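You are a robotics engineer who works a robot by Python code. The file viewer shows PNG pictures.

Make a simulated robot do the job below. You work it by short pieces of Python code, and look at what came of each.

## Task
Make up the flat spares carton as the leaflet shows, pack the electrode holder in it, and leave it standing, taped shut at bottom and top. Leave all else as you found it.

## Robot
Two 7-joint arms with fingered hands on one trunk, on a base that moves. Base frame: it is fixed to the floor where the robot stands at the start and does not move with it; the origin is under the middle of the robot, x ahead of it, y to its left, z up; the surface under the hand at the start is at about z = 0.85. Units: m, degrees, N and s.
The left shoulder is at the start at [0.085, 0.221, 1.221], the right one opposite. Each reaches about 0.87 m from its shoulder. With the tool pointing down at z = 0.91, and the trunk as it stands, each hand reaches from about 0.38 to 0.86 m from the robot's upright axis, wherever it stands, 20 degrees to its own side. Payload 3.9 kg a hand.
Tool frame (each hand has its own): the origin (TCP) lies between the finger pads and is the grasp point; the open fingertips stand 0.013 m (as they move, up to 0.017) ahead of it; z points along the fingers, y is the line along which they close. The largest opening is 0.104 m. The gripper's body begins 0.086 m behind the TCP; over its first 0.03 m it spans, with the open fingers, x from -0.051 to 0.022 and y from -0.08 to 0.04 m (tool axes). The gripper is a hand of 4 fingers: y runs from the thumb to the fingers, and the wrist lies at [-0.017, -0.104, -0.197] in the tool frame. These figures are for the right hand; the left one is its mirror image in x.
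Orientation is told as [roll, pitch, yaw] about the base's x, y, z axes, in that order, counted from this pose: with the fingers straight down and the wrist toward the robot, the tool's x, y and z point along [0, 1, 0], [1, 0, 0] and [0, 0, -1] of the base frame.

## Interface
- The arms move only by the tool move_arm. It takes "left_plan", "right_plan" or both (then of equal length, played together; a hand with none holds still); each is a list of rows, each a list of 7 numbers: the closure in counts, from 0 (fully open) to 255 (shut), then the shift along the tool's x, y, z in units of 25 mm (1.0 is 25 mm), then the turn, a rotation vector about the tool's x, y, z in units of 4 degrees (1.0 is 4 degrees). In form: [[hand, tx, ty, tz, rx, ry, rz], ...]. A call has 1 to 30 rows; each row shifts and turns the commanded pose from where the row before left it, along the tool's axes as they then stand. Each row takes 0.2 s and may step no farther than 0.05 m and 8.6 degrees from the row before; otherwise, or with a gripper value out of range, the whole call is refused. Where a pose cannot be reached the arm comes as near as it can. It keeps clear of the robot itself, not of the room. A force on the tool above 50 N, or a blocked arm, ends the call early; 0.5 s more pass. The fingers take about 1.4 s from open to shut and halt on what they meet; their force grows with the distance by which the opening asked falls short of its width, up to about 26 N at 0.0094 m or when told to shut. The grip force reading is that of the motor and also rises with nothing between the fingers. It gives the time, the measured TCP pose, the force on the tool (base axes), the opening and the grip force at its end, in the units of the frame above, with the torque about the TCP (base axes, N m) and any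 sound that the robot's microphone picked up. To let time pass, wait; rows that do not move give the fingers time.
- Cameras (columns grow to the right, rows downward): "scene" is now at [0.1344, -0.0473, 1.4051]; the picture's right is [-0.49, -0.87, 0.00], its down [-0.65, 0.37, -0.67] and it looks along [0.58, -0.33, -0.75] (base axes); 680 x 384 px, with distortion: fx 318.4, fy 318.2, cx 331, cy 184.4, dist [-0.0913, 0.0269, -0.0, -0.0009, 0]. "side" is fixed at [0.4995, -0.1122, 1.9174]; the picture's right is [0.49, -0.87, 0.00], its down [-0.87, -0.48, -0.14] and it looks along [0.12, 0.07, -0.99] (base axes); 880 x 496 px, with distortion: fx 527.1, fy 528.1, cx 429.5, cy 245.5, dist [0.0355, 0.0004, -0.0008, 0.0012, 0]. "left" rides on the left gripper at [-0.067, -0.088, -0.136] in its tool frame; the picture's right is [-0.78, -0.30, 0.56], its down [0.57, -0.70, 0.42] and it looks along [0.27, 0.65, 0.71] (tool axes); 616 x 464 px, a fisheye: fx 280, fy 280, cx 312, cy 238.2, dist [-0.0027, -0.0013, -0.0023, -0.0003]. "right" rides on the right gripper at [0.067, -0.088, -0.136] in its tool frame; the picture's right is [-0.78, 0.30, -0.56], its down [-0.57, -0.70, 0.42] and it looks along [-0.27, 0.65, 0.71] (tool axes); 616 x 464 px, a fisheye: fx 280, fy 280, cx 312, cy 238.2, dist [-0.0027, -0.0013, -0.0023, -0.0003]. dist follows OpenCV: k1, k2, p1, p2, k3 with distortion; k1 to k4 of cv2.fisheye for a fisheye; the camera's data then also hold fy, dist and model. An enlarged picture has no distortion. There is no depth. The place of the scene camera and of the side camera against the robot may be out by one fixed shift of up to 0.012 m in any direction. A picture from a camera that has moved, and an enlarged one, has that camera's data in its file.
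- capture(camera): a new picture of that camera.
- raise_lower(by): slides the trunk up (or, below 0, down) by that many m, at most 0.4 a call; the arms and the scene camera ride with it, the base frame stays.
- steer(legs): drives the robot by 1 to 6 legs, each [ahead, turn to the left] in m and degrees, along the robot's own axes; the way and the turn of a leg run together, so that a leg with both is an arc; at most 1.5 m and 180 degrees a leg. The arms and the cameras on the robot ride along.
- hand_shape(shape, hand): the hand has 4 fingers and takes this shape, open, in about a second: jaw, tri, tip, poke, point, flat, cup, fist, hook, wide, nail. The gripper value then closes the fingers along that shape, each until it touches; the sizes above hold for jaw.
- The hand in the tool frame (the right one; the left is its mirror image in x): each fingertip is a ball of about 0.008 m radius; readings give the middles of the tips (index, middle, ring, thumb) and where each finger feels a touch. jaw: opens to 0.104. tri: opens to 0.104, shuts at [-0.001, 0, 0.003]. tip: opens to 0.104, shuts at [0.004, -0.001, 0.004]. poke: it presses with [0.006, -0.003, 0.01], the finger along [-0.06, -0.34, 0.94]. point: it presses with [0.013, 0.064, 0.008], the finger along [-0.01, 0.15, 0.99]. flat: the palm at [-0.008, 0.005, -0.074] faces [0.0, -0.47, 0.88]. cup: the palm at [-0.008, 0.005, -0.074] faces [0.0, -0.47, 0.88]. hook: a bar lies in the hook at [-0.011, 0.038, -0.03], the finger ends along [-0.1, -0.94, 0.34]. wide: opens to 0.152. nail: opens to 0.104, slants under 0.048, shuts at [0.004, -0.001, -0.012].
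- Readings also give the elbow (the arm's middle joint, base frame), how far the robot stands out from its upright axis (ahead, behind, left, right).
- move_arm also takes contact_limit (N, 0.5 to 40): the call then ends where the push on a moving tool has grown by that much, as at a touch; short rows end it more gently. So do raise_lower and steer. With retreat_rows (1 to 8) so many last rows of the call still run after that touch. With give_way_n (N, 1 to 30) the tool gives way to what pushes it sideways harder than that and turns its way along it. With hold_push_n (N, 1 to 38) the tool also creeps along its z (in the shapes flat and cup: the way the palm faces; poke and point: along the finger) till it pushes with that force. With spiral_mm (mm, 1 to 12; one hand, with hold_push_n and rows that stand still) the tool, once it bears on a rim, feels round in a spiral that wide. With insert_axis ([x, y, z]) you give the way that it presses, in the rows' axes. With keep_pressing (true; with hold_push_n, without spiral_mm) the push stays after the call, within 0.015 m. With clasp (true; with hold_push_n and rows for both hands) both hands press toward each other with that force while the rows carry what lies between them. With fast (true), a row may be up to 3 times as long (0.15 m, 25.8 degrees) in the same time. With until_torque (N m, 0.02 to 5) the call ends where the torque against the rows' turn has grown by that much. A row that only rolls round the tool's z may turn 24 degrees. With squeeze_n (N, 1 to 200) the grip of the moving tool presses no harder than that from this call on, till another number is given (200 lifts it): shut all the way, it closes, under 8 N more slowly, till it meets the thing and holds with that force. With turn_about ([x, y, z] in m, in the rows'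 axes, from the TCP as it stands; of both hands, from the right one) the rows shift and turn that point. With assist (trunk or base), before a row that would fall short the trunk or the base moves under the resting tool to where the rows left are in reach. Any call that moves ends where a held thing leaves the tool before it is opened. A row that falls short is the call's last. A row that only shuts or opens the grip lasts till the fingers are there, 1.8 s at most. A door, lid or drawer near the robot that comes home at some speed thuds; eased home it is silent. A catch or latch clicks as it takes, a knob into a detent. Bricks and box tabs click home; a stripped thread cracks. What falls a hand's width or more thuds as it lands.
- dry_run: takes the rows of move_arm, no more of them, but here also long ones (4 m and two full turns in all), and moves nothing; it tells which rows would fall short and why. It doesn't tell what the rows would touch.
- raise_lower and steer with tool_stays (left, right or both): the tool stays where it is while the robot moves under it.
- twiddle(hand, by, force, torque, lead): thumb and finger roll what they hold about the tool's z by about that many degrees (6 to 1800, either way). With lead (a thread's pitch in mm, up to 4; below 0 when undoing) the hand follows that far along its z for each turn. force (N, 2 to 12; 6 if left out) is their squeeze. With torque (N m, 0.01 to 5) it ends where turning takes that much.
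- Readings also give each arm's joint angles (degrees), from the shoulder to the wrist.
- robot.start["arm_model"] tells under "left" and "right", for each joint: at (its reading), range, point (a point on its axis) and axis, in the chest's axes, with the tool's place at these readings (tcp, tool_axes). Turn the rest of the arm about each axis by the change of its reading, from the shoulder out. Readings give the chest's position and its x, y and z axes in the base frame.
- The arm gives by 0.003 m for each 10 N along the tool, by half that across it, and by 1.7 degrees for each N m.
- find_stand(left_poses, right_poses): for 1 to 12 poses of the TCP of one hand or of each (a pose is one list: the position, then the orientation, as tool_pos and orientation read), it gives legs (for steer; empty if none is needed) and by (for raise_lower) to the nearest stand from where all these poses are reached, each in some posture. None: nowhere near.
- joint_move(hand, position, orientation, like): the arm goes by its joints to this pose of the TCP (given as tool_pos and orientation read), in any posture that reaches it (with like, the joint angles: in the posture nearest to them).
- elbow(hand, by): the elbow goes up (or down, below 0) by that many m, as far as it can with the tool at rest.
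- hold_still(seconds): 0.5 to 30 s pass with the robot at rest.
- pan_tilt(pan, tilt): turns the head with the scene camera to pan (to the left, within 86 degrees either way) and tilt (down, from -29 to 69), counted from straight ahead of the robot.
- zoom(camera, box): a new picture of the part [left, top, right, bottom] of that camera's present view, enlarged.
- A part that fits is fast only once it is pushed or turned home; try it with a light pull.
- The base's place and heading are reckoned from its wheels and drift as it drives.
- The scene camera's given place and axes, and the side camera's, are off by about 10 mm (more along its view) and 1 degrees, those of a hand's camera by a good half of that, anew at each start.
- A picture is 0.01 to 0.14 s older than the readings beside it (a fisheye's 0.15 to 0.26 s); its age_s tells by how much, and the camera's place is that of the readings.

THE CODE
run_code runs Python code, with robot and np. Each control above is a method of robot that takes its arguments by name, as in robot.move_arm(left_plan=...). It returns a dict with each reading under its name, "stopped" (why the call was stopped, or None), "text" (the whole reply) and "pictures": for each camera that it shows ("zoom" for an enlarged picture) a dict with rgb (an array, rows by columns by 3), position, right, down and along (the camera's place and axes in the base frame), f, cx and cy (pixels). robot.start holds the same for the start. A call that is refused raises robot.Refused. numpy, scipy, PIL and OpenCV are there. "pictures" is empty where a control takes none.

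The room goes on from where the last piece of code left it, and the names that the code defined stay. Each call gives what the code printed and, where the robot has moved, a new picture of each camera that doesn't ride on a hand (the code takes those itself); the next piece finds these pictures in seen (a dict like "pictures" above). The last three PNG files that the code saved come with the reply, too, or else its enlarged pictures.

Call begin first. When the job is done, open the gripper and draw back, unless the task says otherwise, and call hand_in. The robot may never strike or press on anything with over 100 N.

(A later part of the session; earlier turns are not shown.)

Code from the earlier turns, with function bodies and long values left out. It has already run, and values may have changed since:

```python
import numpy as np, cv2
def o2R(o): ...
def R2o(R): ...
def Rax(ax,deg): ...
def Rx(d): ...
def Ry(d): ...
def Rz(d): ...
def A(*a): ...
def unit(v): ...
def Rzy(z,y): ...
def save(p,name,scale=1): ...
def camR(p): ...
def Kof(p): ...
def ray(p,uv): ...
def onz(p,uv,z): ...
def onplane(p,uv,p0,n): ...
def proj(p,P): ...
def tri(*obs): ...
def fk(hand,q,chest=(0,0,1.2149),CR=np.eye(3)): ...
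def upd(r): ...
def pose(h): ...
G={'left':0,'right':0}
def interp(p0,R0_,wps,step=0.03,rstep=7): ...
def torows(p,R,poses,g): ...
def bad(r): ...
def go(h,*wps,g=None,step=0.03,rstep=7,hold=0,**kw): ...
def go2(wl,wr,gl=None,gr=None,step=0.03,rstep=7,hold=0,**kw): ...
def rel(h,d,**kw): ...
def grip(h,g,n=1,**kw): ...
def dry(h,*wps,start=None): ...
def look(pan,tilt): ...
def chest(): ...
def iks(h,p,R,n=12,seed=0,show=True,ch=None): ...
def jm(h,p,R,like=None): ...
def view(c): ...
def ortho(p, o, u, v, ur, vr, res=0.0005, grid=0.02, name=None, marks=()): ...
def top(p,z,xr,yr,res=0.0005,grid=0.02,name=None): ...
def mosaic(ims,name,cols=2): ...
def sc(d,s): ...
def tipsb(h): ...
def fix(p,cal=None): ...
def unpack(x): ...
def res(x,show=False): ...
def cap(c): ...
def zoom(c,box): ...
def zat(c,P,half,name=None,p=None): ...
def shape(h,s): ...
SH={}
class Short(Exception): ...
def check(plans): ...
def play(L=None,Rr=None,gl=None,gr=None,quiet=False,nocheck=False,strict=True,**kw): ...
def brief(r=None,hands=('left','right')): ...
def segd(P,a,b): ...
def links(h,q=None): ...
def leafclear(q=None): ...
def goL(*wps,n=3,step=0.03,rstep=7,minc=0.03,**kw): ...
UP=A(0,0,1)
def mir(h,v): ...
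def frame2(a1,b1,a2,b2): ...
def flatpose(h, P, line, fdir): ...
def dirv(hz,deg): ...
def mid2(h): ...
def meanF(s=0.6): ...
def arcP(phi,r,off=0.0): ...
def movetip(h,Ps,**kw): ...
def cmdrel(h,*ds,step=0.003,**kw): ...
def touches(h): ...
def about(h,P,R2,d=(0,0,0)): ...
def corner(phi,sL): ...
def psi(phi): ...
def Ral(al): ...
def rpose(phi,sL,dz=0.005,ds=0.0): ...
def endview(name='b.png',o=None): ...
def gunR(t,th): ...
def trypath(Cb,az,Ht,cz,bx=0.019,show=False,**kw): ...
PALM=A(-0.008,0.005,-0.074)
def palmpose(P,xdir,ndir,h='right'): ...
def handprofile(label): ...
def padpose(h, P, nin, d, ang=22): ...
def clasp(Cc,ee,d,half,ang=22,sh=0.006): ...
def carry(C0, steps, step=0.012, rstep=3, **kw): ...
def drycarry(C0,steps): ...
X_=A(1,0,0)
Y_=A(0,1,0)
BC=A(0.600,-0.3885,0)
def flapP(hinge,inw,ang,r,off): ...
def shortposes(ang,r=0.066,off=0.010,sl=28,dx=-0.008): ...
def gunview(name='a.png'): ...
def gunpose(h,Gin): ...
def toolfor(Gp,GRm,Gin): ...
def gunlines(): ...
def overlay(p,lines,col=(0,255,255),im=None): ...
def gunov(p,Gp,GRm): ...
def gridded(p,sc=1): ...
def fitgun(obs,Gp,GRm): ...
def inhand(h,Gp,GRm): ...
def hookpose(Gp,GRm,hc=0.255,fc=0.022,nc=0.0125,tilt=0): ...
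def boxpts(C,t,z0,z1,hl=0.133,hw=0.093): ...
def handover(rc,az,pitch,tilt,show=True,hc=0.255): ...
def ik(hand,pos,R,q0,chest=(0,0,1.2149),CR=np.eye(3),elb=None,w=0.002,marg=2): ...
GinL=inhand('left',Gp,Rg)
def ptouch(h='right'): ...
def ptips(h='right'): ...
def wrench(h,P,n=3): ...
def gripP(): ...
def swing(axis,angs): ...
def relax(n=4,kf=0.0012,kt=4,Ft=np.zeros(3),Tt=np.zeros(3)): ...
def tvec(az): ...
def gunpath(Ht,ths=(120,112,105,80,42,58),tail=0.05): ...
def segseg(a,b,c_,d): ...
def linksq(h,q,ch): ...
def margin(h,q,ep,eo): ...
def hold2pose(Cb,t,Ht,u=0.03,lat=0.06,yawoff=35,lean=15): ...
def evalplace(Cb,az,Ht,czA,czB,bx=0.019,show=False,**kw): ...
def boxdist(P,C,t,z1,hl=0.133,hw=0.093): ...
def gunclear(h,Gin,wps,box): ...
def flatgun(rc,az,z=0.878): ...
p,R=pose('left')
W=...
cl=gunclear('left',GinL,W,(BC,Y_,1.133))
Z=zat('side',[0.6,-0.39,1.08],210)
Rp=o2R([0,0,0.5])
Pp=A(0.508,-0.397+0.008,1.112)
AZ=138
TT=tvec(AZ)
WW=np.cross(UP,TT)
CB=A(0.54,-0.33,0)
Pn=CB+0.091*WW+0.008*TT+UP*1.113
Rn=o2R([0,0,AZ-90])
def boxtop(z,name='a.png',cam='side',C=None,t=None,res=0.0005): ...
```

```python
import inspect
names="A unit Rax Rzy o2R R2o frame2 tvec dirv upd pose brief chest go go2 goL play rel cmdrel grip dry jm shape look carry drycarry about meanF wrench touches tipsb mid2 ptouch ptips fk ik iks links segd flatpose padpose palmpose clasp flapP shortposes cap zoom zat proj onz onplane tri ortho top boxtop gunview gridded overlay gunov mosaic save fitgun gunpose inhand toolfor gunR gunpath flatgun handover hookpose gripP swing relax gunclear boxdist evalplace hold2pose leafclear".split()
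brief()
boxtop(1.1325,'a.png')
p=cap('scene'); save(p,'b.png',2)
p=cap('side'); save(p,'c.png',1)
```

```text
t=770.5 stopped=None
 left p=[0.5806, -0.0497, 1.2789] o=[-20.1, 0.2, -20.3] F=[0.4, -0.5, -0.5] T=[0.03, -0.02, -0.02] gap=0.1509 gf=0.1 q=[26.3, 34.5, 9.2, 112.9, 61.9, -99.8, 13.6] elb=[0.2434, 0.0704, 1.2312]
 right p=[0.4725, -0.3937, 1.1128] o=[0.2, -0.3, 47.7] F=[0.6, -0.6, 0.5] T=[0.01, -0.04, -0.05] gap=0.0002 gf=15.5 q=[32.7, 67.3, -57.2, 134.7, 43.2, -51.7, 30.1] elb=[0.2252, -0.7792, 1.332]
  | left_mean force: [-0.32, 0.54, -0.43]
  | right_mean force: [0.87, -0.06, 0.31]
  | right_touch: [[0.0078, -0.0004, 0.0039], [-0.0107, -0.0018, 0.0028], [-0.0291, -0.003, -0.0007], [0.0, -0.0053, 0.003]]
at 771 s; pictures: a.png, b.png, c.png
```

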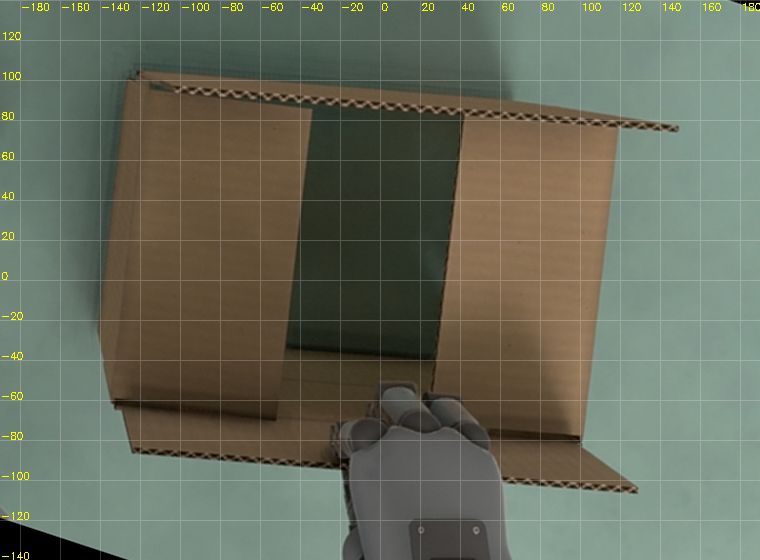

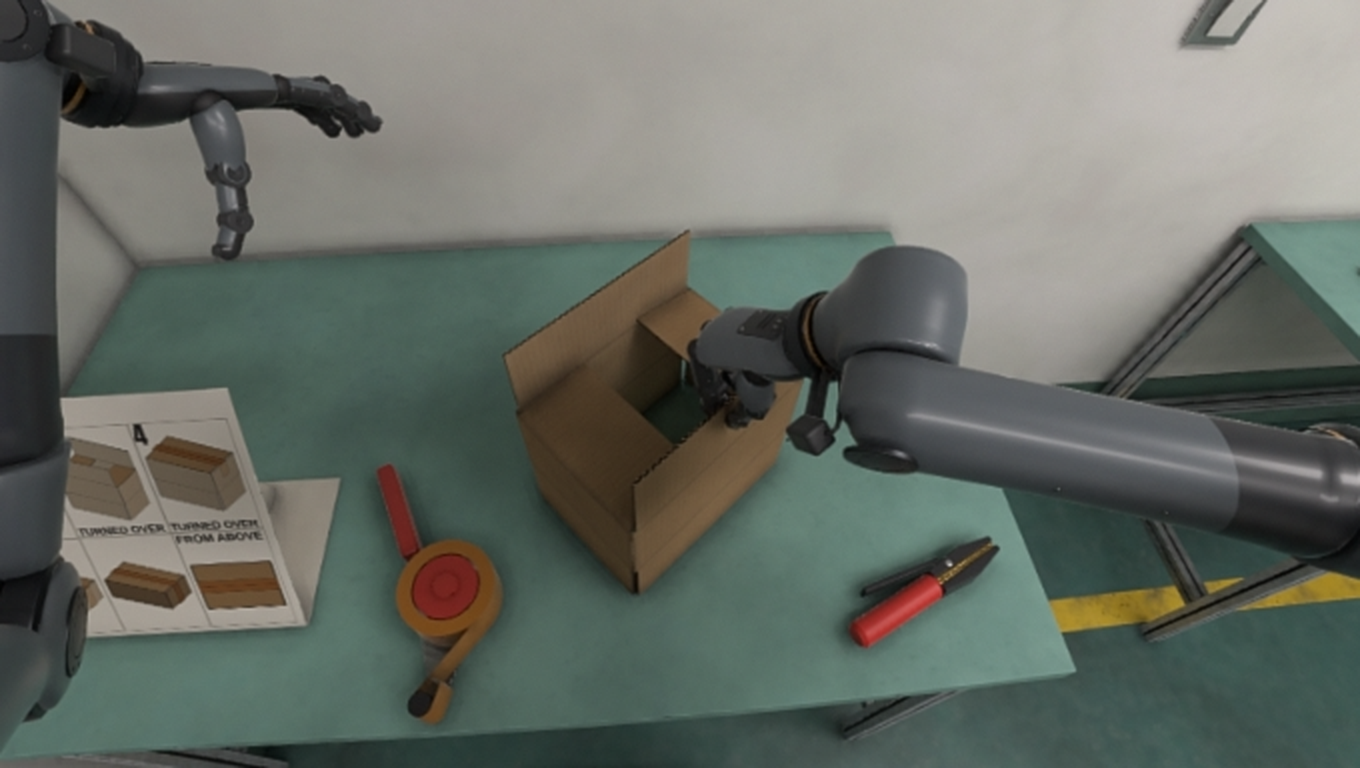

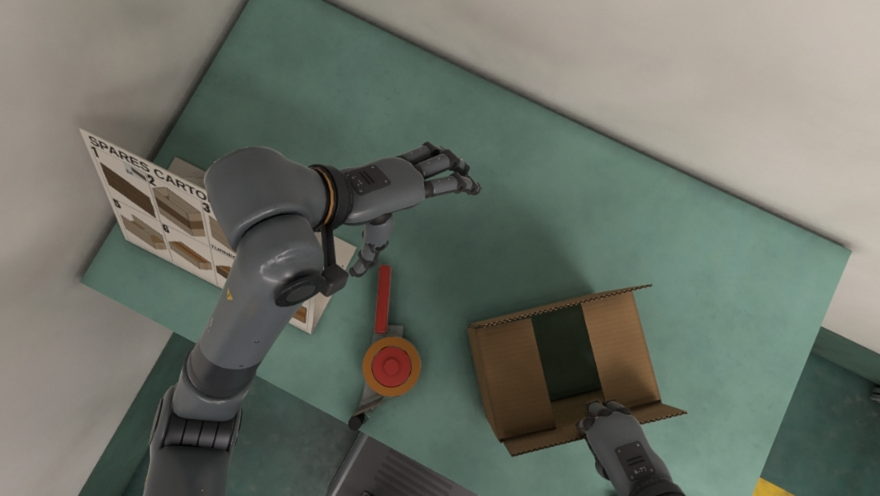

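```python
Cnow=CB-0.013*TT+0.005*WW
p,R=pose('right')
Q=Rax(UP,5.0)
p2=Cnow+Q@(p-Cnow)+0.025*TT-0.005*WW
go('right',(p2,Q@R),step=0.006,rstep=1.5,quiet=True)
brief(hands=('right',))
boxtop(1.1325,'a.png')
```

```text
t=771.6 stopped=None
 right p=[0.4642, -0.3817, 1.118] o=[-0.1, -0.6, 52.5] F=[1.7, -4.8, 11.8] T=[-0.07, 0.0, -0.07] gap=0.0002 gf=15.5 q=[34.5, 66.5, -58.2, 135.5, 45.5, -51.7, 26.4] elb=[0.2281, -0.7737, 1.3311]
  | right_touch: [[0.0084, -0.0003, 0.0045], [-0.0098, -0.0028, 0.0026], -, [-0.0014, -0.0051, 0.0026]]
at 772 s; pictures: scene, side, a.png
```

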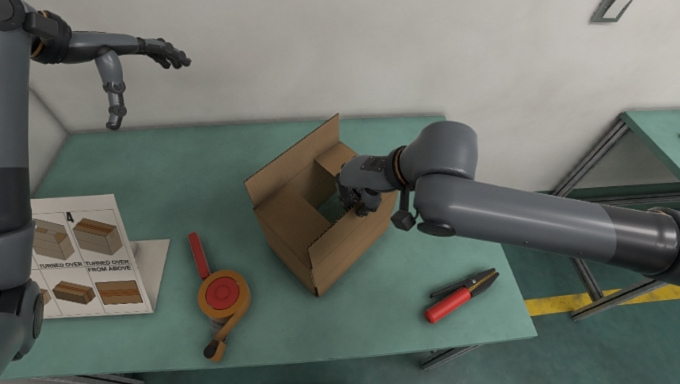

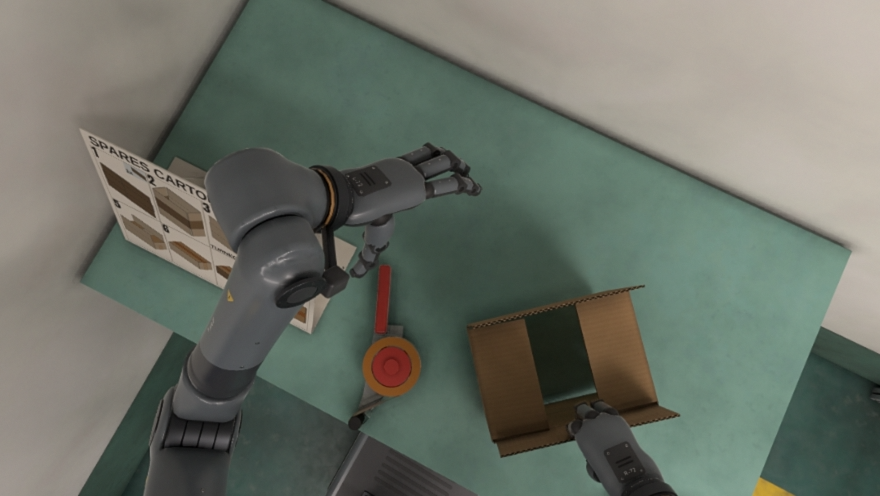

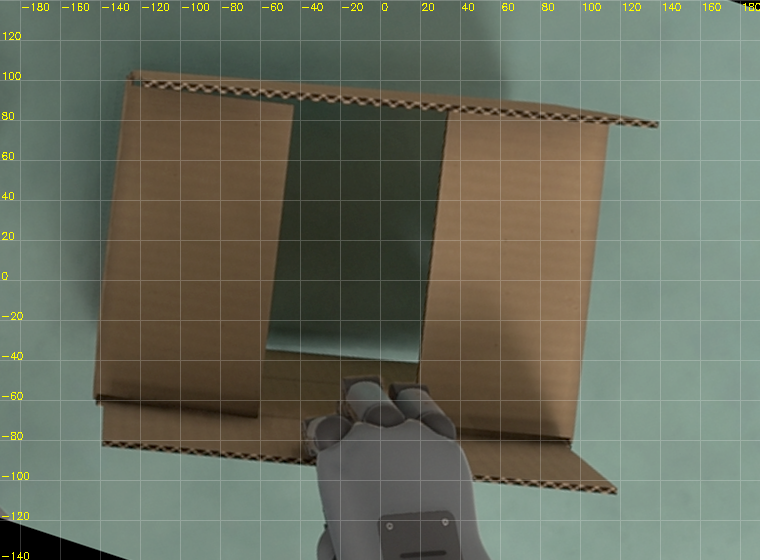

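```python
p,R=pose('right')
cmdrel('right',-0.012*TT+0.002*UP,quiet=True)
brief(hands=('right',))
boxtop(1.1325,'a.png')
p=cap('right'); save(p,'b.png',1)
```

```text
t=772.9 stopped=None
 right p=[0.4722, -0.3866, 1.1159] o=[0.3, -0.3, 52.7] F=[0.8, 0.3, 0.2] T=[0.01, -0.01, -0.07] gap=0.0002 gf=14.8 q=[34.8, 67.2, -57.8, 134.2, 48.0, -50.5, 24.5] elb=[0.2304, -0.7772, 1.338]
  | right_touch: [[0.0079, -0.0003, 0.0033], [-0.0113, -0.0017, 0.005], -, [-0.0004, -0.0036, 0.0035]]
at 773 s; pictures: scene, side, a.png, b.png
```

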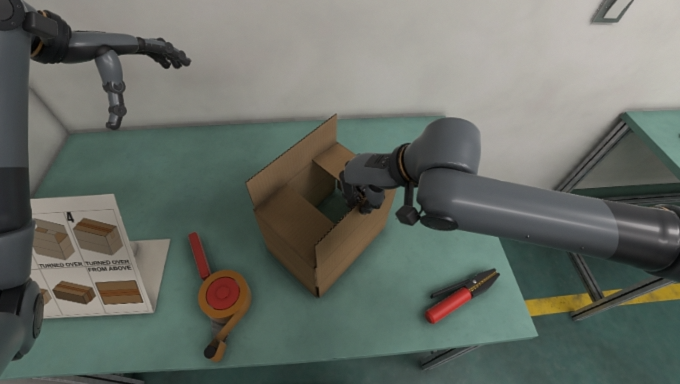

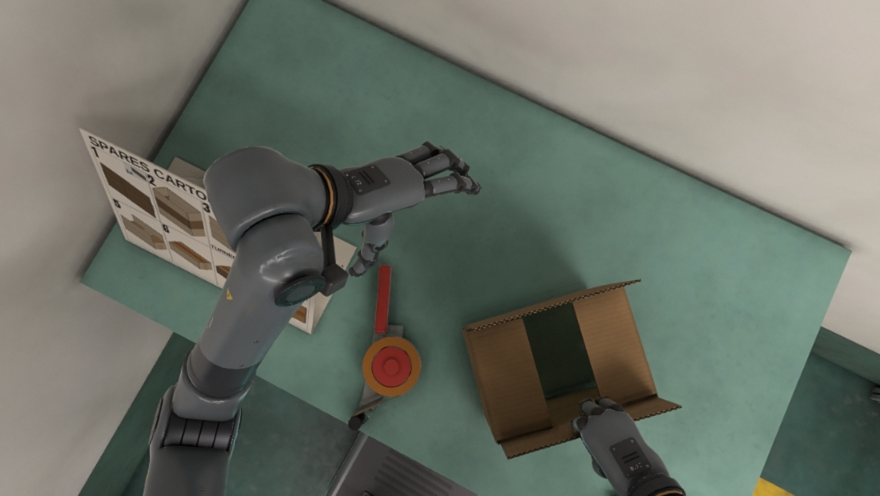

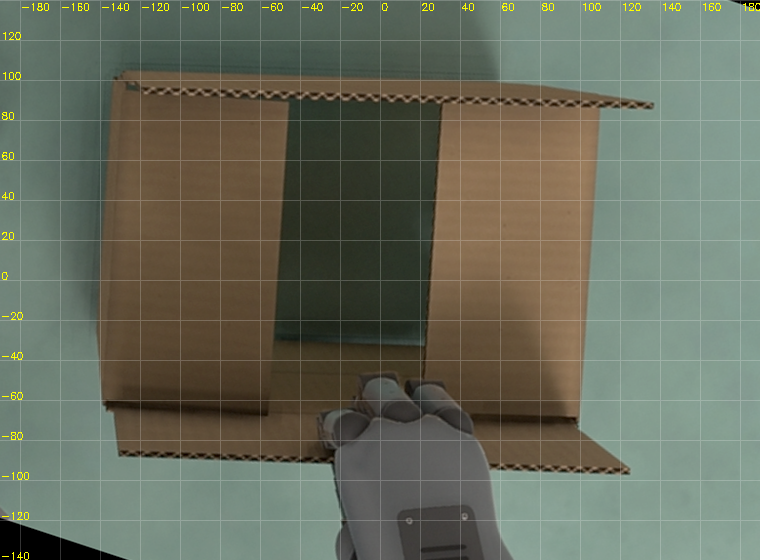

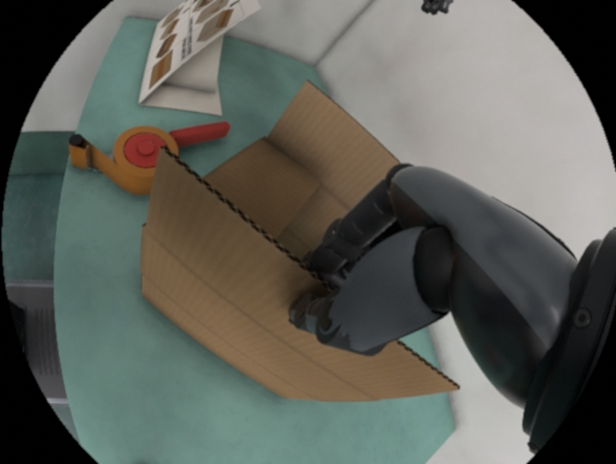

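```python
p,R=pose('right')
Q=Rax(UP,2.0)
Cn=CB-0.003*TT
go('right',(Cn+Q@(p-Cn)+0.002*WW,Q@R),step=0.003,rstep=1,quiet=True)
cmdrel('right',-0.002*UP,quiet=True)
brief(hands=('right',))
grip('right',130,2,quiet=True)
brief(hands=('right',))
rel('right',0.07*UP,quiet=True)
boxtop(1.1325,'a.png')
```

```text
t=774.1 stopped=None
 right p=[0.4715, -0.3926, 1.1158] o=[0.3, -0.4, 54.7] F=[-0.4, -0.8, -0.4] T=[0.02, 0.01, -0.07] gap=0.0002 gf=15.0 q=[35.2, 68.4, -57.8, 133.9, 50.9, -49.0, 20.9] elb=[0.2309, -0.7808, 1.3407]
  | right_touch: [[0.0077, -0.0001, 0.0045], [-0.0112, -0.0021, 0.004], -, [0.0, -0.0041, 0.0026]]
t=776.0 stopped=None
 right p=[0.4716, -0.3922, 1.1155] o=[0.3, -0.4, 54.8] F=[-0.2, 0.1, 0.0] T=[0.05, -0.01, -0.01] gap=0.051 gf=0.1 q=[35.2, 68.4, -57.8, 133.9, 51.0, -48.9, 20.8] elb=[0.2309, -0.7808, 1.3407]
  | left_mean force: [-0.03, 0.07, 0.09]
  | right_mean force: [-0.14, -0.31, 0.16]
t=776.0 stopped=None
 right p=[0.4716, -0.3922, 1.1155] o=[0.3, -0.4, 54.8] F=[-0.2, 0.1, 0.0] T=[0.05, -0.01, -0.01] gap=0.051 gf=0.1 q=[35.2, 68.4, -57.8, 133.9, 51.0, -48.9, 20.8] elb=[0.2309, -0.7808, 1.3407]
  | left_mean force: [-0.03, 0.07, 0.09]
  | right_mean force: [-0.14, -0.31, 0.16]
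at 777 s; pictures: scene, side, a.png
```

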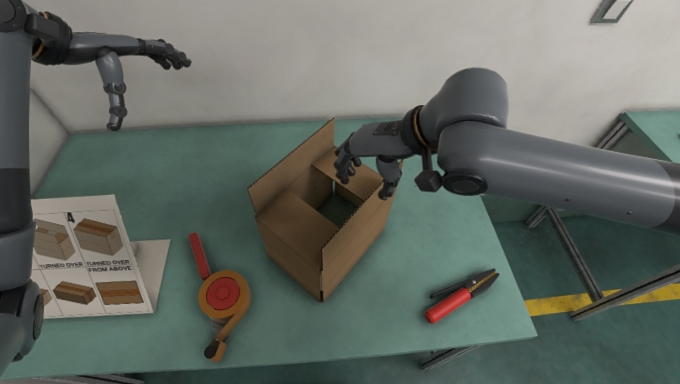

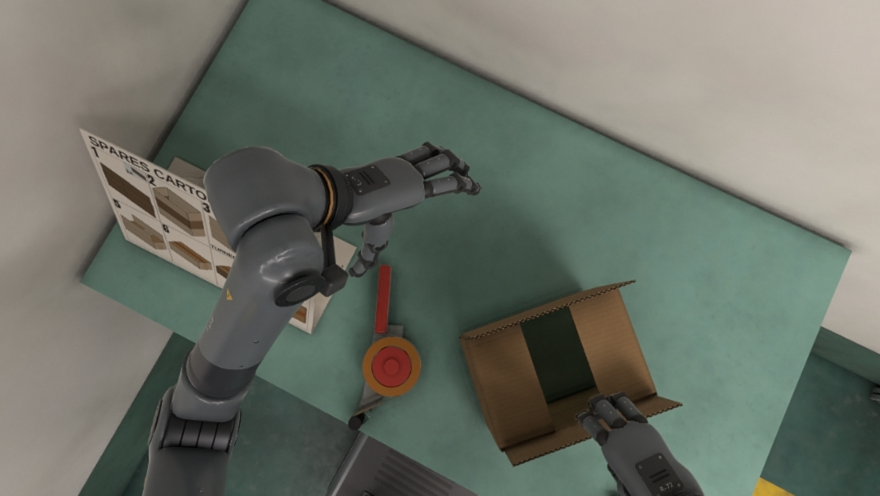

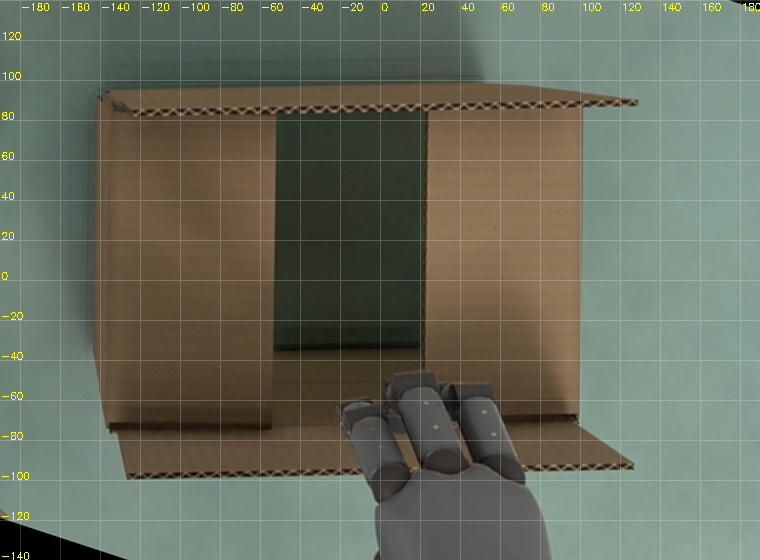

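```python
Cb=CB-0.001*TT+0.0045*WW; az=139.1
tt=tvec(az); ww=np.cross(UP,tt)
print(Cb,tt,ww)
print(flapP(A(0,0,0),X_,0,0.066,0.01),flapP(A(0,0,0),X_,90,0.066,0.01))
for h in ('left','right'):
    p,R=padpose(h,A(0,0,0),-UP,X_,22)
    tips=SH[('flat',0)].copy()
    if h=='left': tips[:,0]*=-1
    W=A(-0.017,-0.104,-0.197)*A(-1 if h=='left' else 1,1,1)
    cam=A(0.067,-0.088,-0.136)*A(-1 if h=='left' else 1,1,1)
    print(h,p,R2o(R)); print(tips@R.T+p, 'wrist',p+R@W,'cam',p+R@cam,'palm',p+R@PALM)
print(dirv(X_,60),dirv(X_,90))
import dis
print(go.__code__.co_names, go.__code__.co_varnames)
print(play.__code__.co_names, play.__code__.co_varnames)
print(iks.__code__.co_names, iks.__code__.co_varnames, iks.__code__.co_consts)
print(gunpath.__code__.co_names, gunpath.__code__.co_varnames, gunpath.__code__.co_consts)
for r in gunpath(1.045): print(r)
print(hold2pose(CB,TT,1.045))
print(chest())
```

```text
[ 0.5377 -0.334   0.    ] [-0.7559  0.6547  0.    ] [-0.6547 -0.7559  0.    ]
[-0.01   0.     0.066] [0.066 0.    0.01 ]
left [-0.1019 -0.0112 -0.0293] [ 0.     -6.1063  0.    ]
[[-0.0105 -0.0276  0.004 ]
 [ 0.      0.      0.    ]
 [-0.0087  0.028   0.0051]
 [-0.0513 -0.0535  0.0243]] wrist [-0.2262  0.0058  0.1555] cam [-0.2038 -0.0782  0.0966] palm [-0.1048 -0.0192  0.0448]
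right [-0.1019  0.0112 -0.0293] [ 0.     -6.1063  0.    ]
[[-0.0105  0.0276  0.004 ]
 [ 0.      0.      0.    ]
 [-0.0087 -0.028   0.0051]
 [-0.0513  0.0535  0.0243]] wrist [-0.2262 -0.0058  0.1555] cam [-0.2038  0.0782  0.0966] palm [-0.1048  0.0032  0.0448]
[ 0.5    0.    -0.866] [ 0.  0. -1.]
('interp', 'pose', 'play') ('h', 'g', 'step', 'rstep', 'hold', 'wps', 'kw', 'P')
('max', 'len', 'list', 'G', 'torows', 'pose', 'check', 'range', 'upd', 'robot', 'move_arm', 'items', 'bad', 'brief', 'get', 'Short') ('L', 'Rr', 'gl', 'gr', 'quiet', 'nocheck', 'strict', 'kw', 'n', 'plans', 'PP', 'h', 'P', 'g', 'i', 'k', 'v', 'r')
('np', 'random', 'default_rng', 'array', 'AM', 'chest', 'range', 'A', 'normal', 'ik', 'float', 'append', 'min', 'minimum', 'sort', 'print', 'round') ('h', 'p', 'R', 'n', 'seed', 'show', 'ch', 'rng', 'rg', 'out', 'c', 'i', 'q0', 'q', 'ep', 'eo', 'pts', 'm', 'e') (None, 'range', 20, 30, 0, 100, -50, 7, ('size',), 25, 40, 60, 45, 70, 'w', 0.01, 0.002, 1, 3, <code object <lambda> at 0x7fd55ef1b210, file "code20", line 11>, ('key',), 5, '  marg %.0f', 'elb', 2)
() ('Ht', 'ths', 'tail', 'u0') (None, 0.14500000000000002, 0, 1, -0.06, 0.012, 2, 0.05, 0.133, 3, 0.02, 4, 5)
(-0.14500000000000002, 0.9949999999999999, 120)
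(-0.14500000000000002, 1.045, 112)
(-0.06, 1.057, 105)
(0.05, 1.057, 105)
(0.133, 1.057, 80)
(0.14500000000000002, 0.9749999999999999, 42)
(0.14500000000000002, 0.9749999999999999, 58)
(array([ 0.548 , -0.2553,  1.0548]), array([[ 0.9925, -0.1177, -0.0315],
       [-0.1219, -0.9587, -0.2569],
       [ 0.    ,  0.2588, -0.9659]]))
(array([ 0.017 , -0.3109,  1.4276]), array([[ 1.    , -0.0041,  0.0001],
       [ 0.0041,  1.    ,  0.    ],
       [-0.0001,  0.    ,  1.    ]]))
at 777 s; pictures: none, as the robot has not moved
```

```python
def handpts(h,p,R,shape_='flat'):
    m=A(-1 if h=='left' else 1,1,1)
    tips=SH[(shape_,0)]*m
    return tips@R.T+p
def longposes(Cb,tt,zh,ang,r=0.064,off=0.0105,uL=0.0,uR=0.0,angL=None):
    ww=np.cross(UP,tt)
    aL=ang if angL is None else angL
    hF=Cb*A(1,1,0)-0.091*ww+zh*UP+uL*tt; hN=Cb*A(1,1,0)+0.091*ww+zh*UP+uR*tt
    PL=flapP(hF,ww,aL,r,off); PR=flapP(hN,-ww,ang,r,off)
    s=np.clip(aL/90,0,1)
    a=np.radians(15+60*s)
    nin=np.cos(a)*ww-np.sin(a)*UP; upf=np.cos(a)*UP+np.sin(a)*ww
    b=np.radians(-35+45*s)
    d=-tt*np.cos(b)+upf*np.sin(b)
    L=padpose('left',PL,nin,d,30+8*s)
    Rr=padpose('right',PR,-UP,-ww,35)
    return L,Rr,PL,PR
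def boxc(P,Cb,tt): 
    ww=np.cross(UP,tt); d=np.atleast_2d(P)-Cb*A(1,1,0); return np.c_[d@tt,d@ww,d[:,2]]
for ang in (0,30,60,90):
    L,Rr,PL,PR=longposes(Cb,tt,1.0425,ang)
    print(ang,'L o',R2o(L[1]),L[0],'R',R2o(Rr[1]),Rr[0])
    print(' Ltips',boxc(handpts('left',*L),Cb,tt).round(3).tolist())
    print(' Rtips',boxc(handpts('right',*Rr),Cb,tt).round(3).tolist())
    print(' Lcam',boxc(L[0]+L[1]@A(-0.067,-0.088,-0.136),Cb,tt).round(3),' Rcam',boxc(Rr[0]+Rr[1]@A(0.067,-0.088,-0.136),Cb,tt).round(3))
    o=iks('left',*L,n=6,show=False); print('  L',[ (np.round(x[1]).tolist(),round(x[0])) if isinstance(x[0],float) else x for x in o[:2]])
    o=iks('right',*Rr,n=6,show=False); print('  R',[ (np.round(x[1]).tolist(),round(x[0])) if isinstance(x[0],float) else x for x in o[:2]])
```

```text
0 L o [-73.1018  34.2138 -32.8046] [ 0.5229 -0.2296  1.1697] R [ 0.      6.8937 49.1   ] [ 0.3935 -0.4834  1.1009]
 Ltips [[-0.008, -0.099, 1.135], [0.0, -0.101, 1.106], [0.023, -0.112, 1.09], [0.008, -0.113, 1.183]]
 Rtips [[0.028, 0.111, 1.113], [0.0, 0.102, 1.106], [-0.028, 0.109, 1.113], [0.054, 0.146, 1.142]]
 Lcam [[ 0.109 -0.177  1.305]]  Rcam [[0.078 0.278 1.246]]
  L [([31.0, 48.0, -29.0, 96.0, 109.0, -74.0, 43.0], 41), ([31.0, 48.0, -29.0, 96.0, 109.0, -74.0, 43.0], 41)]
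  R [([-13.0, 16.0, -13.0, 142.0, 29.0, -98.0, -22.0], 2), ([-13.0, 16.0, -13.0, 142.0, 29.0, -98.0, -22.0], 2)]
30 L o [-54.479   18.9586 -32.9734] [ 0.4874 -0.2465  1.1357] R [ 0.      6.8937 49.1   ] [ 0.4154 -0.4581  1.0975]
 Ltips [[-0.0, -0.056, 1.13], [0.0, -0.068, 1.103], [0.017, -0.087, 1.088], [0.025, -0.058, 1.176]]
 Rtips [[0.028, 0.077, 1.109], [0.0, 0.068, 1.103], [-0.028, 0.075, 1.11], [0.054, 0.113, 1.138]]
 Lcam [[ 0.145 -0.099  1.291]]  Rcam [[0.078 0.245 1.243]]
  L [([25.0, 50.0, -32.0, 110.0, 95.0, -65.0, 32.0], 34), ([26.0, 51.0, -33.0, 110.0, 96.0, -64.0, 32.0], 34)]
  R [([-0.0, 53.0, -27.0, 141.0, 44.0, -74.0, 6.0], 3), ([-0.0, 53.0, -27.0, 141.0, 44.0, -74.0, 6.0], 3)]
60 L o [-35.3219   8.7802 -40.9771] [ 0.4727 -0.2495  1.0912] R [ 0.      6.8937 49.1   ] [ 0.4332 -0.4375  1.078 ]
 Ltips [[0.007, -0.021, 1.105], [-0.0, -0.041, 1.084], [0.01, -0.067, 1.074], [0.039, -0.014, 1.145]]
 Rtips [[0.028, 0.05, 1.09], [0.0, 0.041, 1.084], [-0.028, 0.048, 1.091], [0.054, 0.085, 1.119]]
 Lcam [[ 0.169 -0.045  1.253]]  Rcam [[0.078 0.218 1.224]]
  L [([24.0, 50.0, -38.0, 116.0, 80.0, -61.0, 19.0], 28), ([26.0, 53.0, -41.0, 116.0, 81.0, -59.0, 20.0], 28)]
  R [([7.0, 53.0, -35.0, 136.0, 41.0, -70.0, 9.0], 8), ([7.0, 53.0, -35.0, 136.0, 41.0, -70.0, 9.0], 8)]
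90 L o [-14.88     6.9897 -53.0972] [ 0.4797 -0.2386  1.051 ] R [ 0.      6.8937 49.1   ] [ 0.4423 -0.4271  1.0474]
 Ltips [[0.014, -0.004, 1.066], [-0.0, -0.027, 1.053], [0.002, -0.057, 1.053], [0.051, 0.007, 1.101]]
 Rtips [[0.028, 0.036, 1.059], [0.0, 0.027, 1.053], [-0.028, 0.034, 1.06], [0.054, 0.071, 1.088]]
 Lcam [[ 0.18  -0.02   1.209]]  Rcam [[0.078 0.204 1.193]]
  L [([22.0, 44.0, -41.0, 116.0, 61.0, -67.0, 4.0], 28), ([23.0, 46.0, -43.0, 116.0, 62.0, -66.0, 5.0], 28)]
  R [([9.0, 51.0, -40.0, 130.0, 38.0, -66.0, 9.0], 14), ([10.0, 53.0, -42.0, 130.0, 39.0, -65.0, 11.0], 14)]
at 777 s; pictures: none, as the robot has not moved
```

```python
def longposes(Cb,tt,zh,ang,r=0.064,off=0.0105,uL=0.0,uR=0.0,angL=None,rL=0.06,yawR=-12):
    ww=np.cross(UP,tt)
    aL=ang if angL is None else angL
    hF=Cb*A(1,1,0)-0.091*ww+zh*UP+uL*tt; hN=Cb*A(1,1,0)+0.091*ww+zh*UP+uR*tt
    PL=flapP(hF,ww,aL,rL,off); PR=flapP(hN,-ww,ang,r,off)
    s=np.clip(aL/90,0,1)
    a=np.radians(15+60*s)
    nin=np.cos(a)*ww-np.sin(a)*UP; upf=np.cos(a)*UP+np.sin(a)*ww
    b=np.radians(-35+45*s)
    d=-tt*np.cos(b)+upf*np.sin(b)
    L=padpose('left',PL,nin,d,30+8*s)
    Rr=padpose('right',PR,-UP,Rax(UP,yawR)@(-ww),38)
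    return L,Rr,PL,PR
upd(robot.raise_lower(by=0.04)); print(chest()[0])
shape('right','flat'); shape('left','flat')
L,Rr,PL,PR=longposes(Cb,tt,1.0425,0,off=0.035)
print(dry('right',(Rr[0]+0.1*UP,Rr[1]),Rr))
print(dry('left',(L[0]+0.08*UP,L[1]),L))
```

```text
[ 0.0187 -0.3118  1.4622]
5 rows: right hand would fall short: row 2, 3 (row 2: joint 4, 6 at its end (1 is at the shoulder); short by 0.01 m and 1.0 degrees; another posture of the arm reaches the last pose; with assist the robot looks for a place from which the rows are in reach)
right fingertips at the last pose, as now bent (base frame): [[0.432, -0.413, 1.115], [0.456, -0.428, 1.107], [0.466, -0.455, 1.114], [0.389, -0.413, 1.144]]
{'stopped': None, 'text': 'right hand would fall short: row 2, 3 (row 2: joint 4, 6 at its end (1 is at the shoulder); short by 0.01 m and 1.0 degrees; another posture of the arm reaches the last pose; with assist the robot looks for a place from which the rows are in reach)\nright fingertips at the last pose, as now bent (base frame): [[0.432, -0.413, 1.115], [0.456, -0.428, 1.107], [0.466, -0.455, 1.114], [0.389, -0.413, 1.144]]', 'right hand would fall short': 'row 2, 3 (row 2: joint 4, 6 at its end (1 is at the shoulder); short by 0.01 m and 1.0 degrees; another posture of the arm reaches the last pose; with assist the robot looks for a place from which the rows are in reach)', 'right fingertips at the last pose, as now bent (base frame)': [[0.432, -0.413, 1.115], [0.456, -0.428, 1.107], [0.466, -0.455, 1.114], [0.389, -0.413, 1.144]], 'pictures': {}}
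7 rows: every row is in reach
left fingertips at the last pose, as now bent (base frame): [[0.626, -0.247, 1.132], [0.619, -0.24, 1.104], [0.608, -0.218, 1.089], [0.618, -0.229, 1.189]]
{'stopped': None, 'text': 'every row is in reach\nleft fingertips at the last pose, as now bent (base frame): [[0.626, -0.247, 1.132], [0.619, -0.24, 1.104], [0.608, -0.218, 1.089], [0.618, -0.229, 1.189]]', 'every row is in reach': '', 'left fingertips at the last pose, as now bent (base frame)': [[0.626, -0.247, 1.132], [0.619, -0.24, 1.104], [0.608, -0.218, 1.089], [0.618, -0.229, 1.189]], 'pictures': {}}
at 780 s; pictures: scene, side
```

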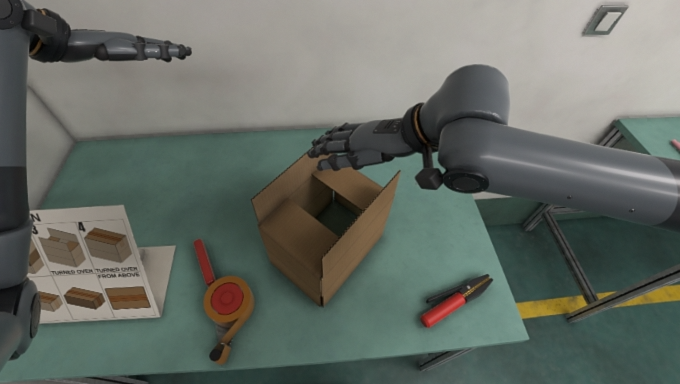

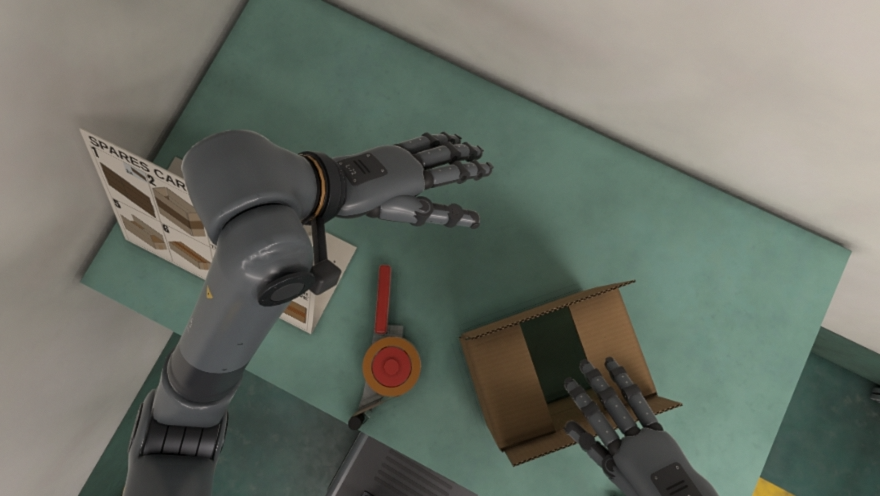

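```python
def longposes(Cb,tt,zh,ang,r=0.064,off=0.0105,uL=0.0,uR=0.0,angL=None,rL=0.06,yawR=3,aR=(48,38)):
    ww=np.cross(UP,tt)
    aL=ang if angL is None else angL
    hF=Cb*A(1,1,0)-0.091*ww+zh*UP+uL*tt; hN=Cb*A(1,1,0)+0.091*ww+zh*UP+uR*tt
    PL=flapP(hF,ww,aL,rL,off); PR=flapP(hN,-ww,ang,r,off)
    s=np.clip(aL/90,0,1)
    a=np.radians(15+60*s)
    nin=np.cos(a)*ww-np.sin(a)*UP; upf=np.cos(a)*UP+np.sin(a)*ww
    b=np.radians(-35+45*s)
    d=-tt*np.cos(b)+upf*np.sin(b)
    L=padpose('left',PL,nin,d,30+8*s)
    sr=np.clip(ang/90,0,1)
    Rr=padpose('right',PR,-UP,Rax(UP,yawR)@(-ww),aR[0]+(aR[1]-aR[0])*sr)
    return L,Rr,PL,PR
L,Rr,PL,PR=longposes(Cb,tt,1.0425,0,off=0.028)
try:
    go('right',(Rr[0]+0.055*UP,Rr[1]),Rr,quiet=True)
    goL((L[0]+0.08*UP,L[1]),L,quiet=True)
except Short as e: print('short',e)
brief()
print(boxc(tipsb('left'),Cb,tt).round(3),boxc(tipsb('right'),Cb,tt).round(3))
```

```text
Traceback (most recent call last):
  File "code106", line 18, in <module>
    goL((L[0]+0.08*UP,L[1]),L,quiet=True)
    ~~~^^^^^^^^^^^^^^^^^^^^^^^^^^^^^^^^^^
  File "code40", line 13, in goL
    r=play(L=P[i:i+n],quiet=True,**kw); c=leafclear()
TypeError: play() got multiple values for keyword argument 'quiet'
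at 782 s; pictures: scene, side
```

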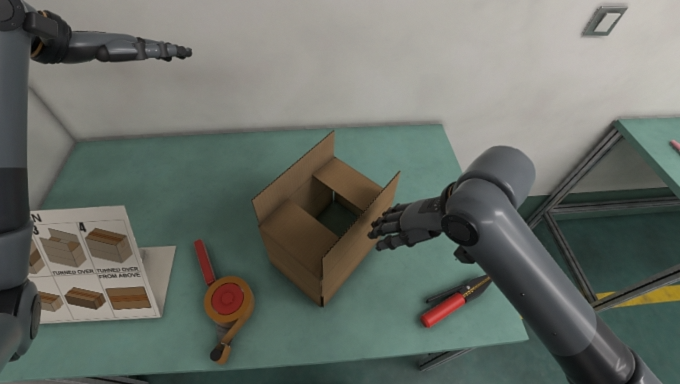

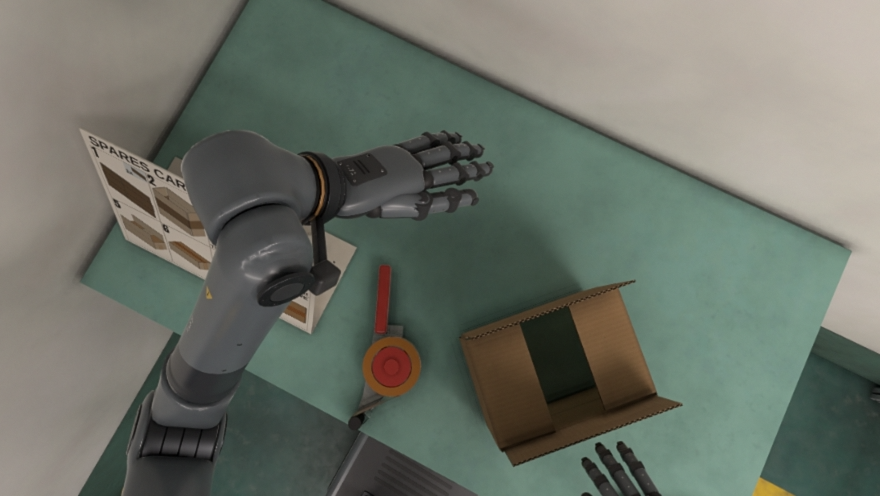

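```python
print(G)
try:
    goL((L[0]+0.08*UP,L[1]),L)
except Short as e: print('short',e)
brief()
print(boxc(tipsb('left'),Cb,tt).round(3),boxc(tipsb('right'),Cb,tt).round(3))
```

```text
{'left': 0, 'right': 0.0}
t=786.1 stopped=None
 left p=[0.5369, -0.2127, 1.1658] o=[-72.9, 34.1, -32.9] F=[-0.5, 0.0, -0.4] T=[-0.03, -0.04, 0.02] gap=0.0 gf=0.0 q=[23.8, 24.0, -7.4, 86.9, 85.3, -94.2, 37.9] elb=[0.2385, 0.0127, 1.2335]
clear [np.float64(0.229), np.float64(0.094), np.float64(0.127), np.float64(0.212)]
t=786.1 stopped=None
 left p=[0.5369, -0.2127, 1.1658] o=[-72.9, 34.1, -32.9] F=[-0.5, 0.0, -0.4] T=[-0.03, -0.04, 0.02] gap=0.0 gf=0.0 q=[23.8, 24.0, -7.4, 86.9, 85.3, -94.2, 37.9] elb=[0.2385, 0.0127, 1.2335]
 right p=[0.3852, -0.5, 1.1241] o=[-0.1, 20.1, 52.0] F=[0.6, -0.5, -0.2] T=[-0.01, 0.02, 0.01] gap=0.0959 gf=0.2 q=[-4.4, 36.5, -21.0, 139.2, 38.0, -98.2, -7.7] elb=[0.0923, -0.6981, 1.2264]
[[-0.01  -0.121  1.131]
 [-0.    -0.124  1.103]
 [ 0.022 -0.134  1.086]
 [ 0.009 -0.133  1.178]] [[ 0.028  0.129  1.115]
 [ 0.001  0.118  1.106]
 [-0.027  0.124  1.113]
 [ 0.051  0.159  1.15 ]]
at 786 s; pictures: scene, side
```

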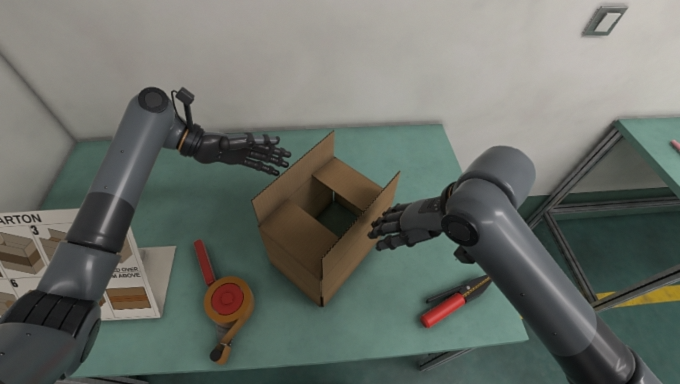

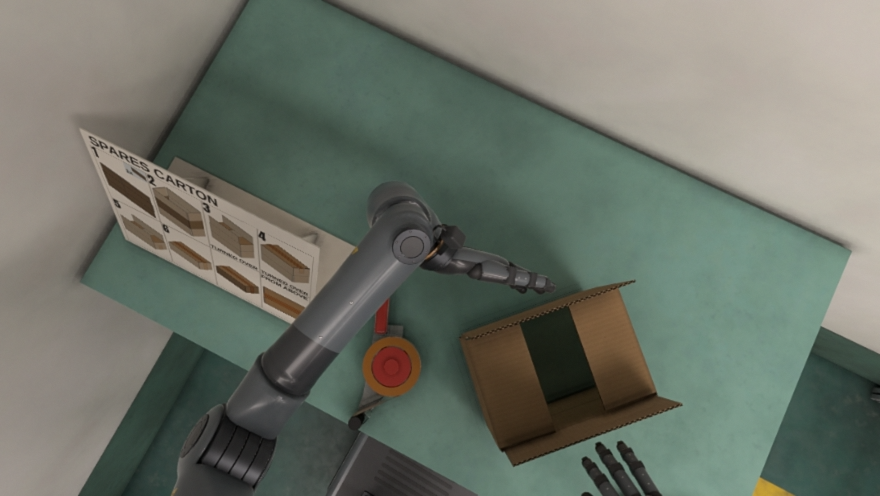

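```python
def foldto(angs,Cb,tt,zh,lead=0,**kw):
    WL=[];WR=[]
    for a in angs:
        L,Rr,_,_=longposes(Cb,tt,zh,a,angL=max(a-lead,min(a,0)),**kw); WL.append(L); WR.append(Rr)
    go2(WL,WR,step=0.008,rstep=3,quiet=True)
    brief()
    print(boxc(tipsb('left'),Cb,tt).round(3).tolist());print(boxc(tipsb('right'),Cb,tt).round(3).tolist())
foldto([0,10,20,30,36],Cb,tt,1.0425)
boxtop(1.12,'a.png')
```

```text
t=789.4 stopped=None
 left p=[0.4899, -0.2405, 1.1271] o=[-49.4, 15.8, -29.6] F=[9.1, 14.4, 3.0] T=[0.25, -0.51, 1.87] gap=0.0958 gf=0.2 q=[11.2, 25.3, -15.2, 108.0, 69.2, -81.6, 23.7] elb=[0.1733, 0.0248, 1.2102]
 right p=[0.4209, -0.4606, 1.1145] o=[-0.5, 15.3, 51.8] F=[-11.6, -14.0, 4.6] T=[0.04, -0.09, -0.2] gap=0.0959 gf=0.1 q=[1.0, 32.1, -25.4, 132.7, 34.9, -93.2, -7.1] elb=[0.1197, -0.6751, 1.2148]
  | left_touch: [-, [0.0093, 0.1134, -0.0277], [0.0374, 0.098, -0.0202], -]
  | right_touch: [-, [-0.0163, 0.1111, -0.0148], -, -]
[[0.007, -0.06, 1.125], [-0.008, -0.091, 1.107], [0.017, -0.101, 1.088], [0.03, -0.061, 1.171]]
[[0.026, 0.076, 1.114], [-0.0, 0.069, 1.102], [-0.028, 0.071, 1.112], [0.05, 0.108, 1.145]]
at 790 s; pictures: scene, side, a.png
```

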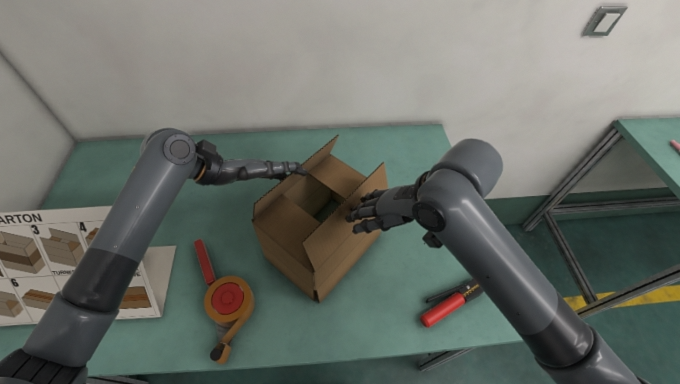

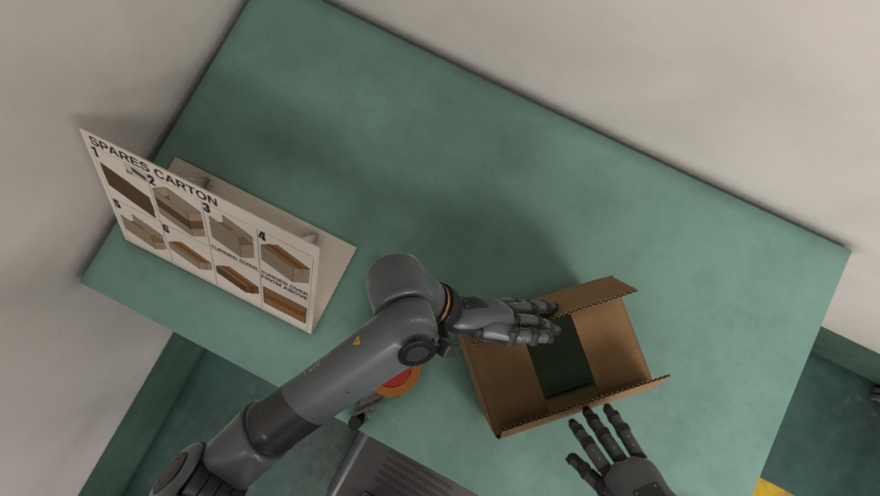

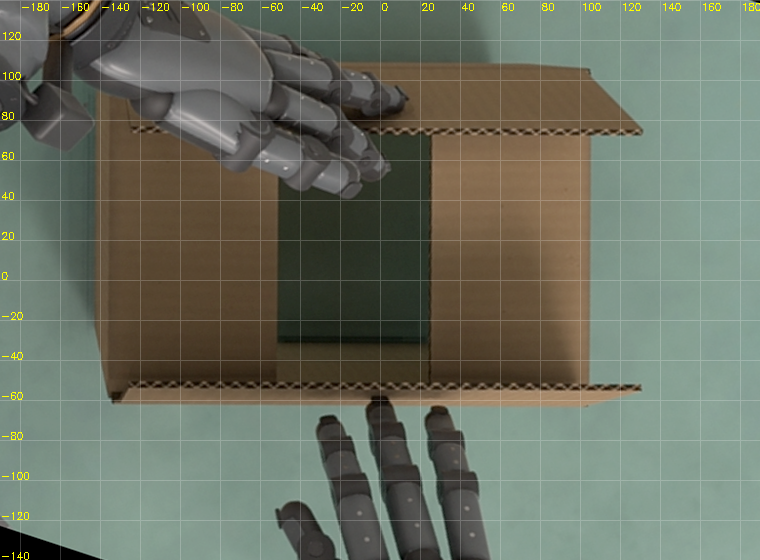

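```python
z1=zat('scene',Cb*A(1,1,0)+0.12*tt+0.0*ww+1.05*UP,70); 
z2=zat('scene',Cb*A(1,1,0)-0.09*tt-0.05*ww+1.05*UP,45)
pr=cap('right'); pl=cap('left')
save(z1,'a.png'); save(z2,'b.png')
mosaic([pr['rgb'],pl['rgb']],'c.png')
```

```text
at 790 s; pictures: a.png, b.png, c.png
```

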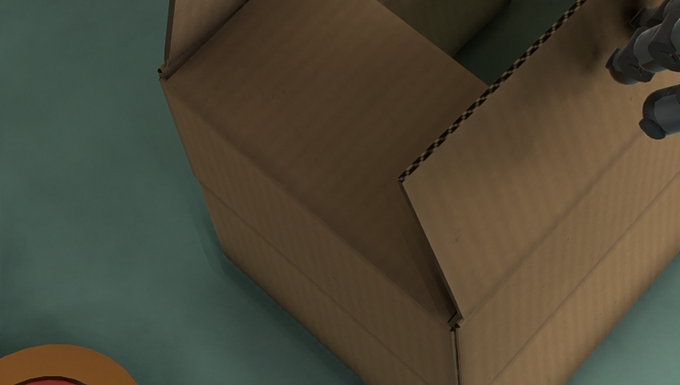

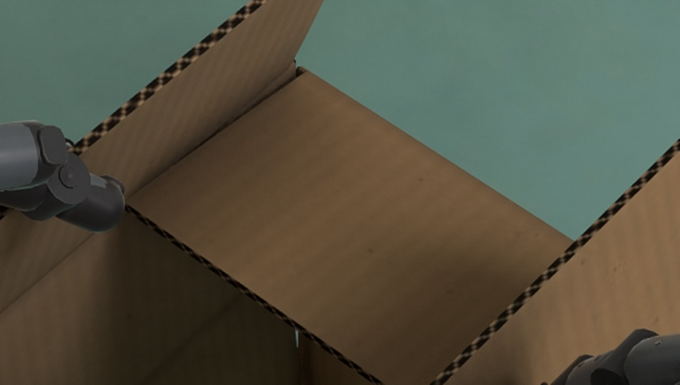

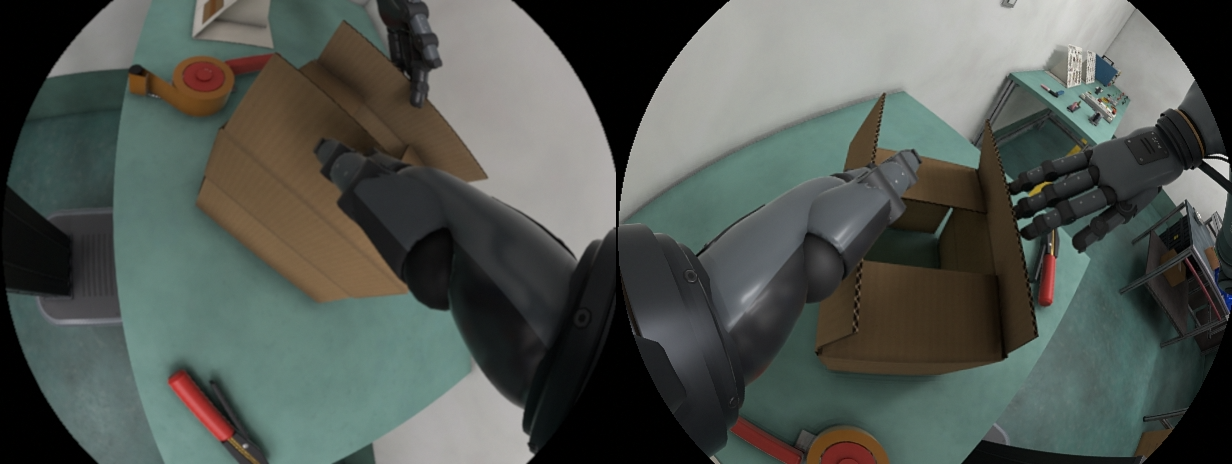

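```python
WL=[];WR=[]
for a,off in ((20,0.0105),(10,0.0105),(0,0.0105),(0,0.03)):
    L,Rr,_,_=longposes(Cb,tt,1.0425,a,off=off); WL.append(L); WR.append(Rr)
go2(WL,WR,step=0.008,rstep=3,quiet=True)
brief()
boxtop(1.1325,'a.png')
boxtop(1.045,'b.png')
boxtop(1.045,'c.png',cam='scene')
```

```text
t=792.9 stopped=None
 left p=[0.5309, -0.2255, 1.1599] o=[-74.7, 34.5, -37.7] F=[0.3, 0.1, 0.4] T=[-0.05, -0.03, -0.02] gap=0.0001 gf=0.1 q=[25.7, 23.3, -9.5, 83.8, 87.0, -95.5, 35.9] elb=[0.2472, 0.0059, 1.2388]
 right p=[0.3912, -0.4965, 1.1229] o=[0.5, 20.4, 52.5] F=[-0.4, -0.3, 0.2] T=[-0.01, 0.04, -0.07] gap=0.0959 gf=0.1 q=[-3.0, 35.8, -21.2, 137.9, 38.7, -99.0, -7.7] elb=[0.1027, -0.6987, 1.2232]
at 793 s; pictures: scene, side, a.png, b.png, c.png
```

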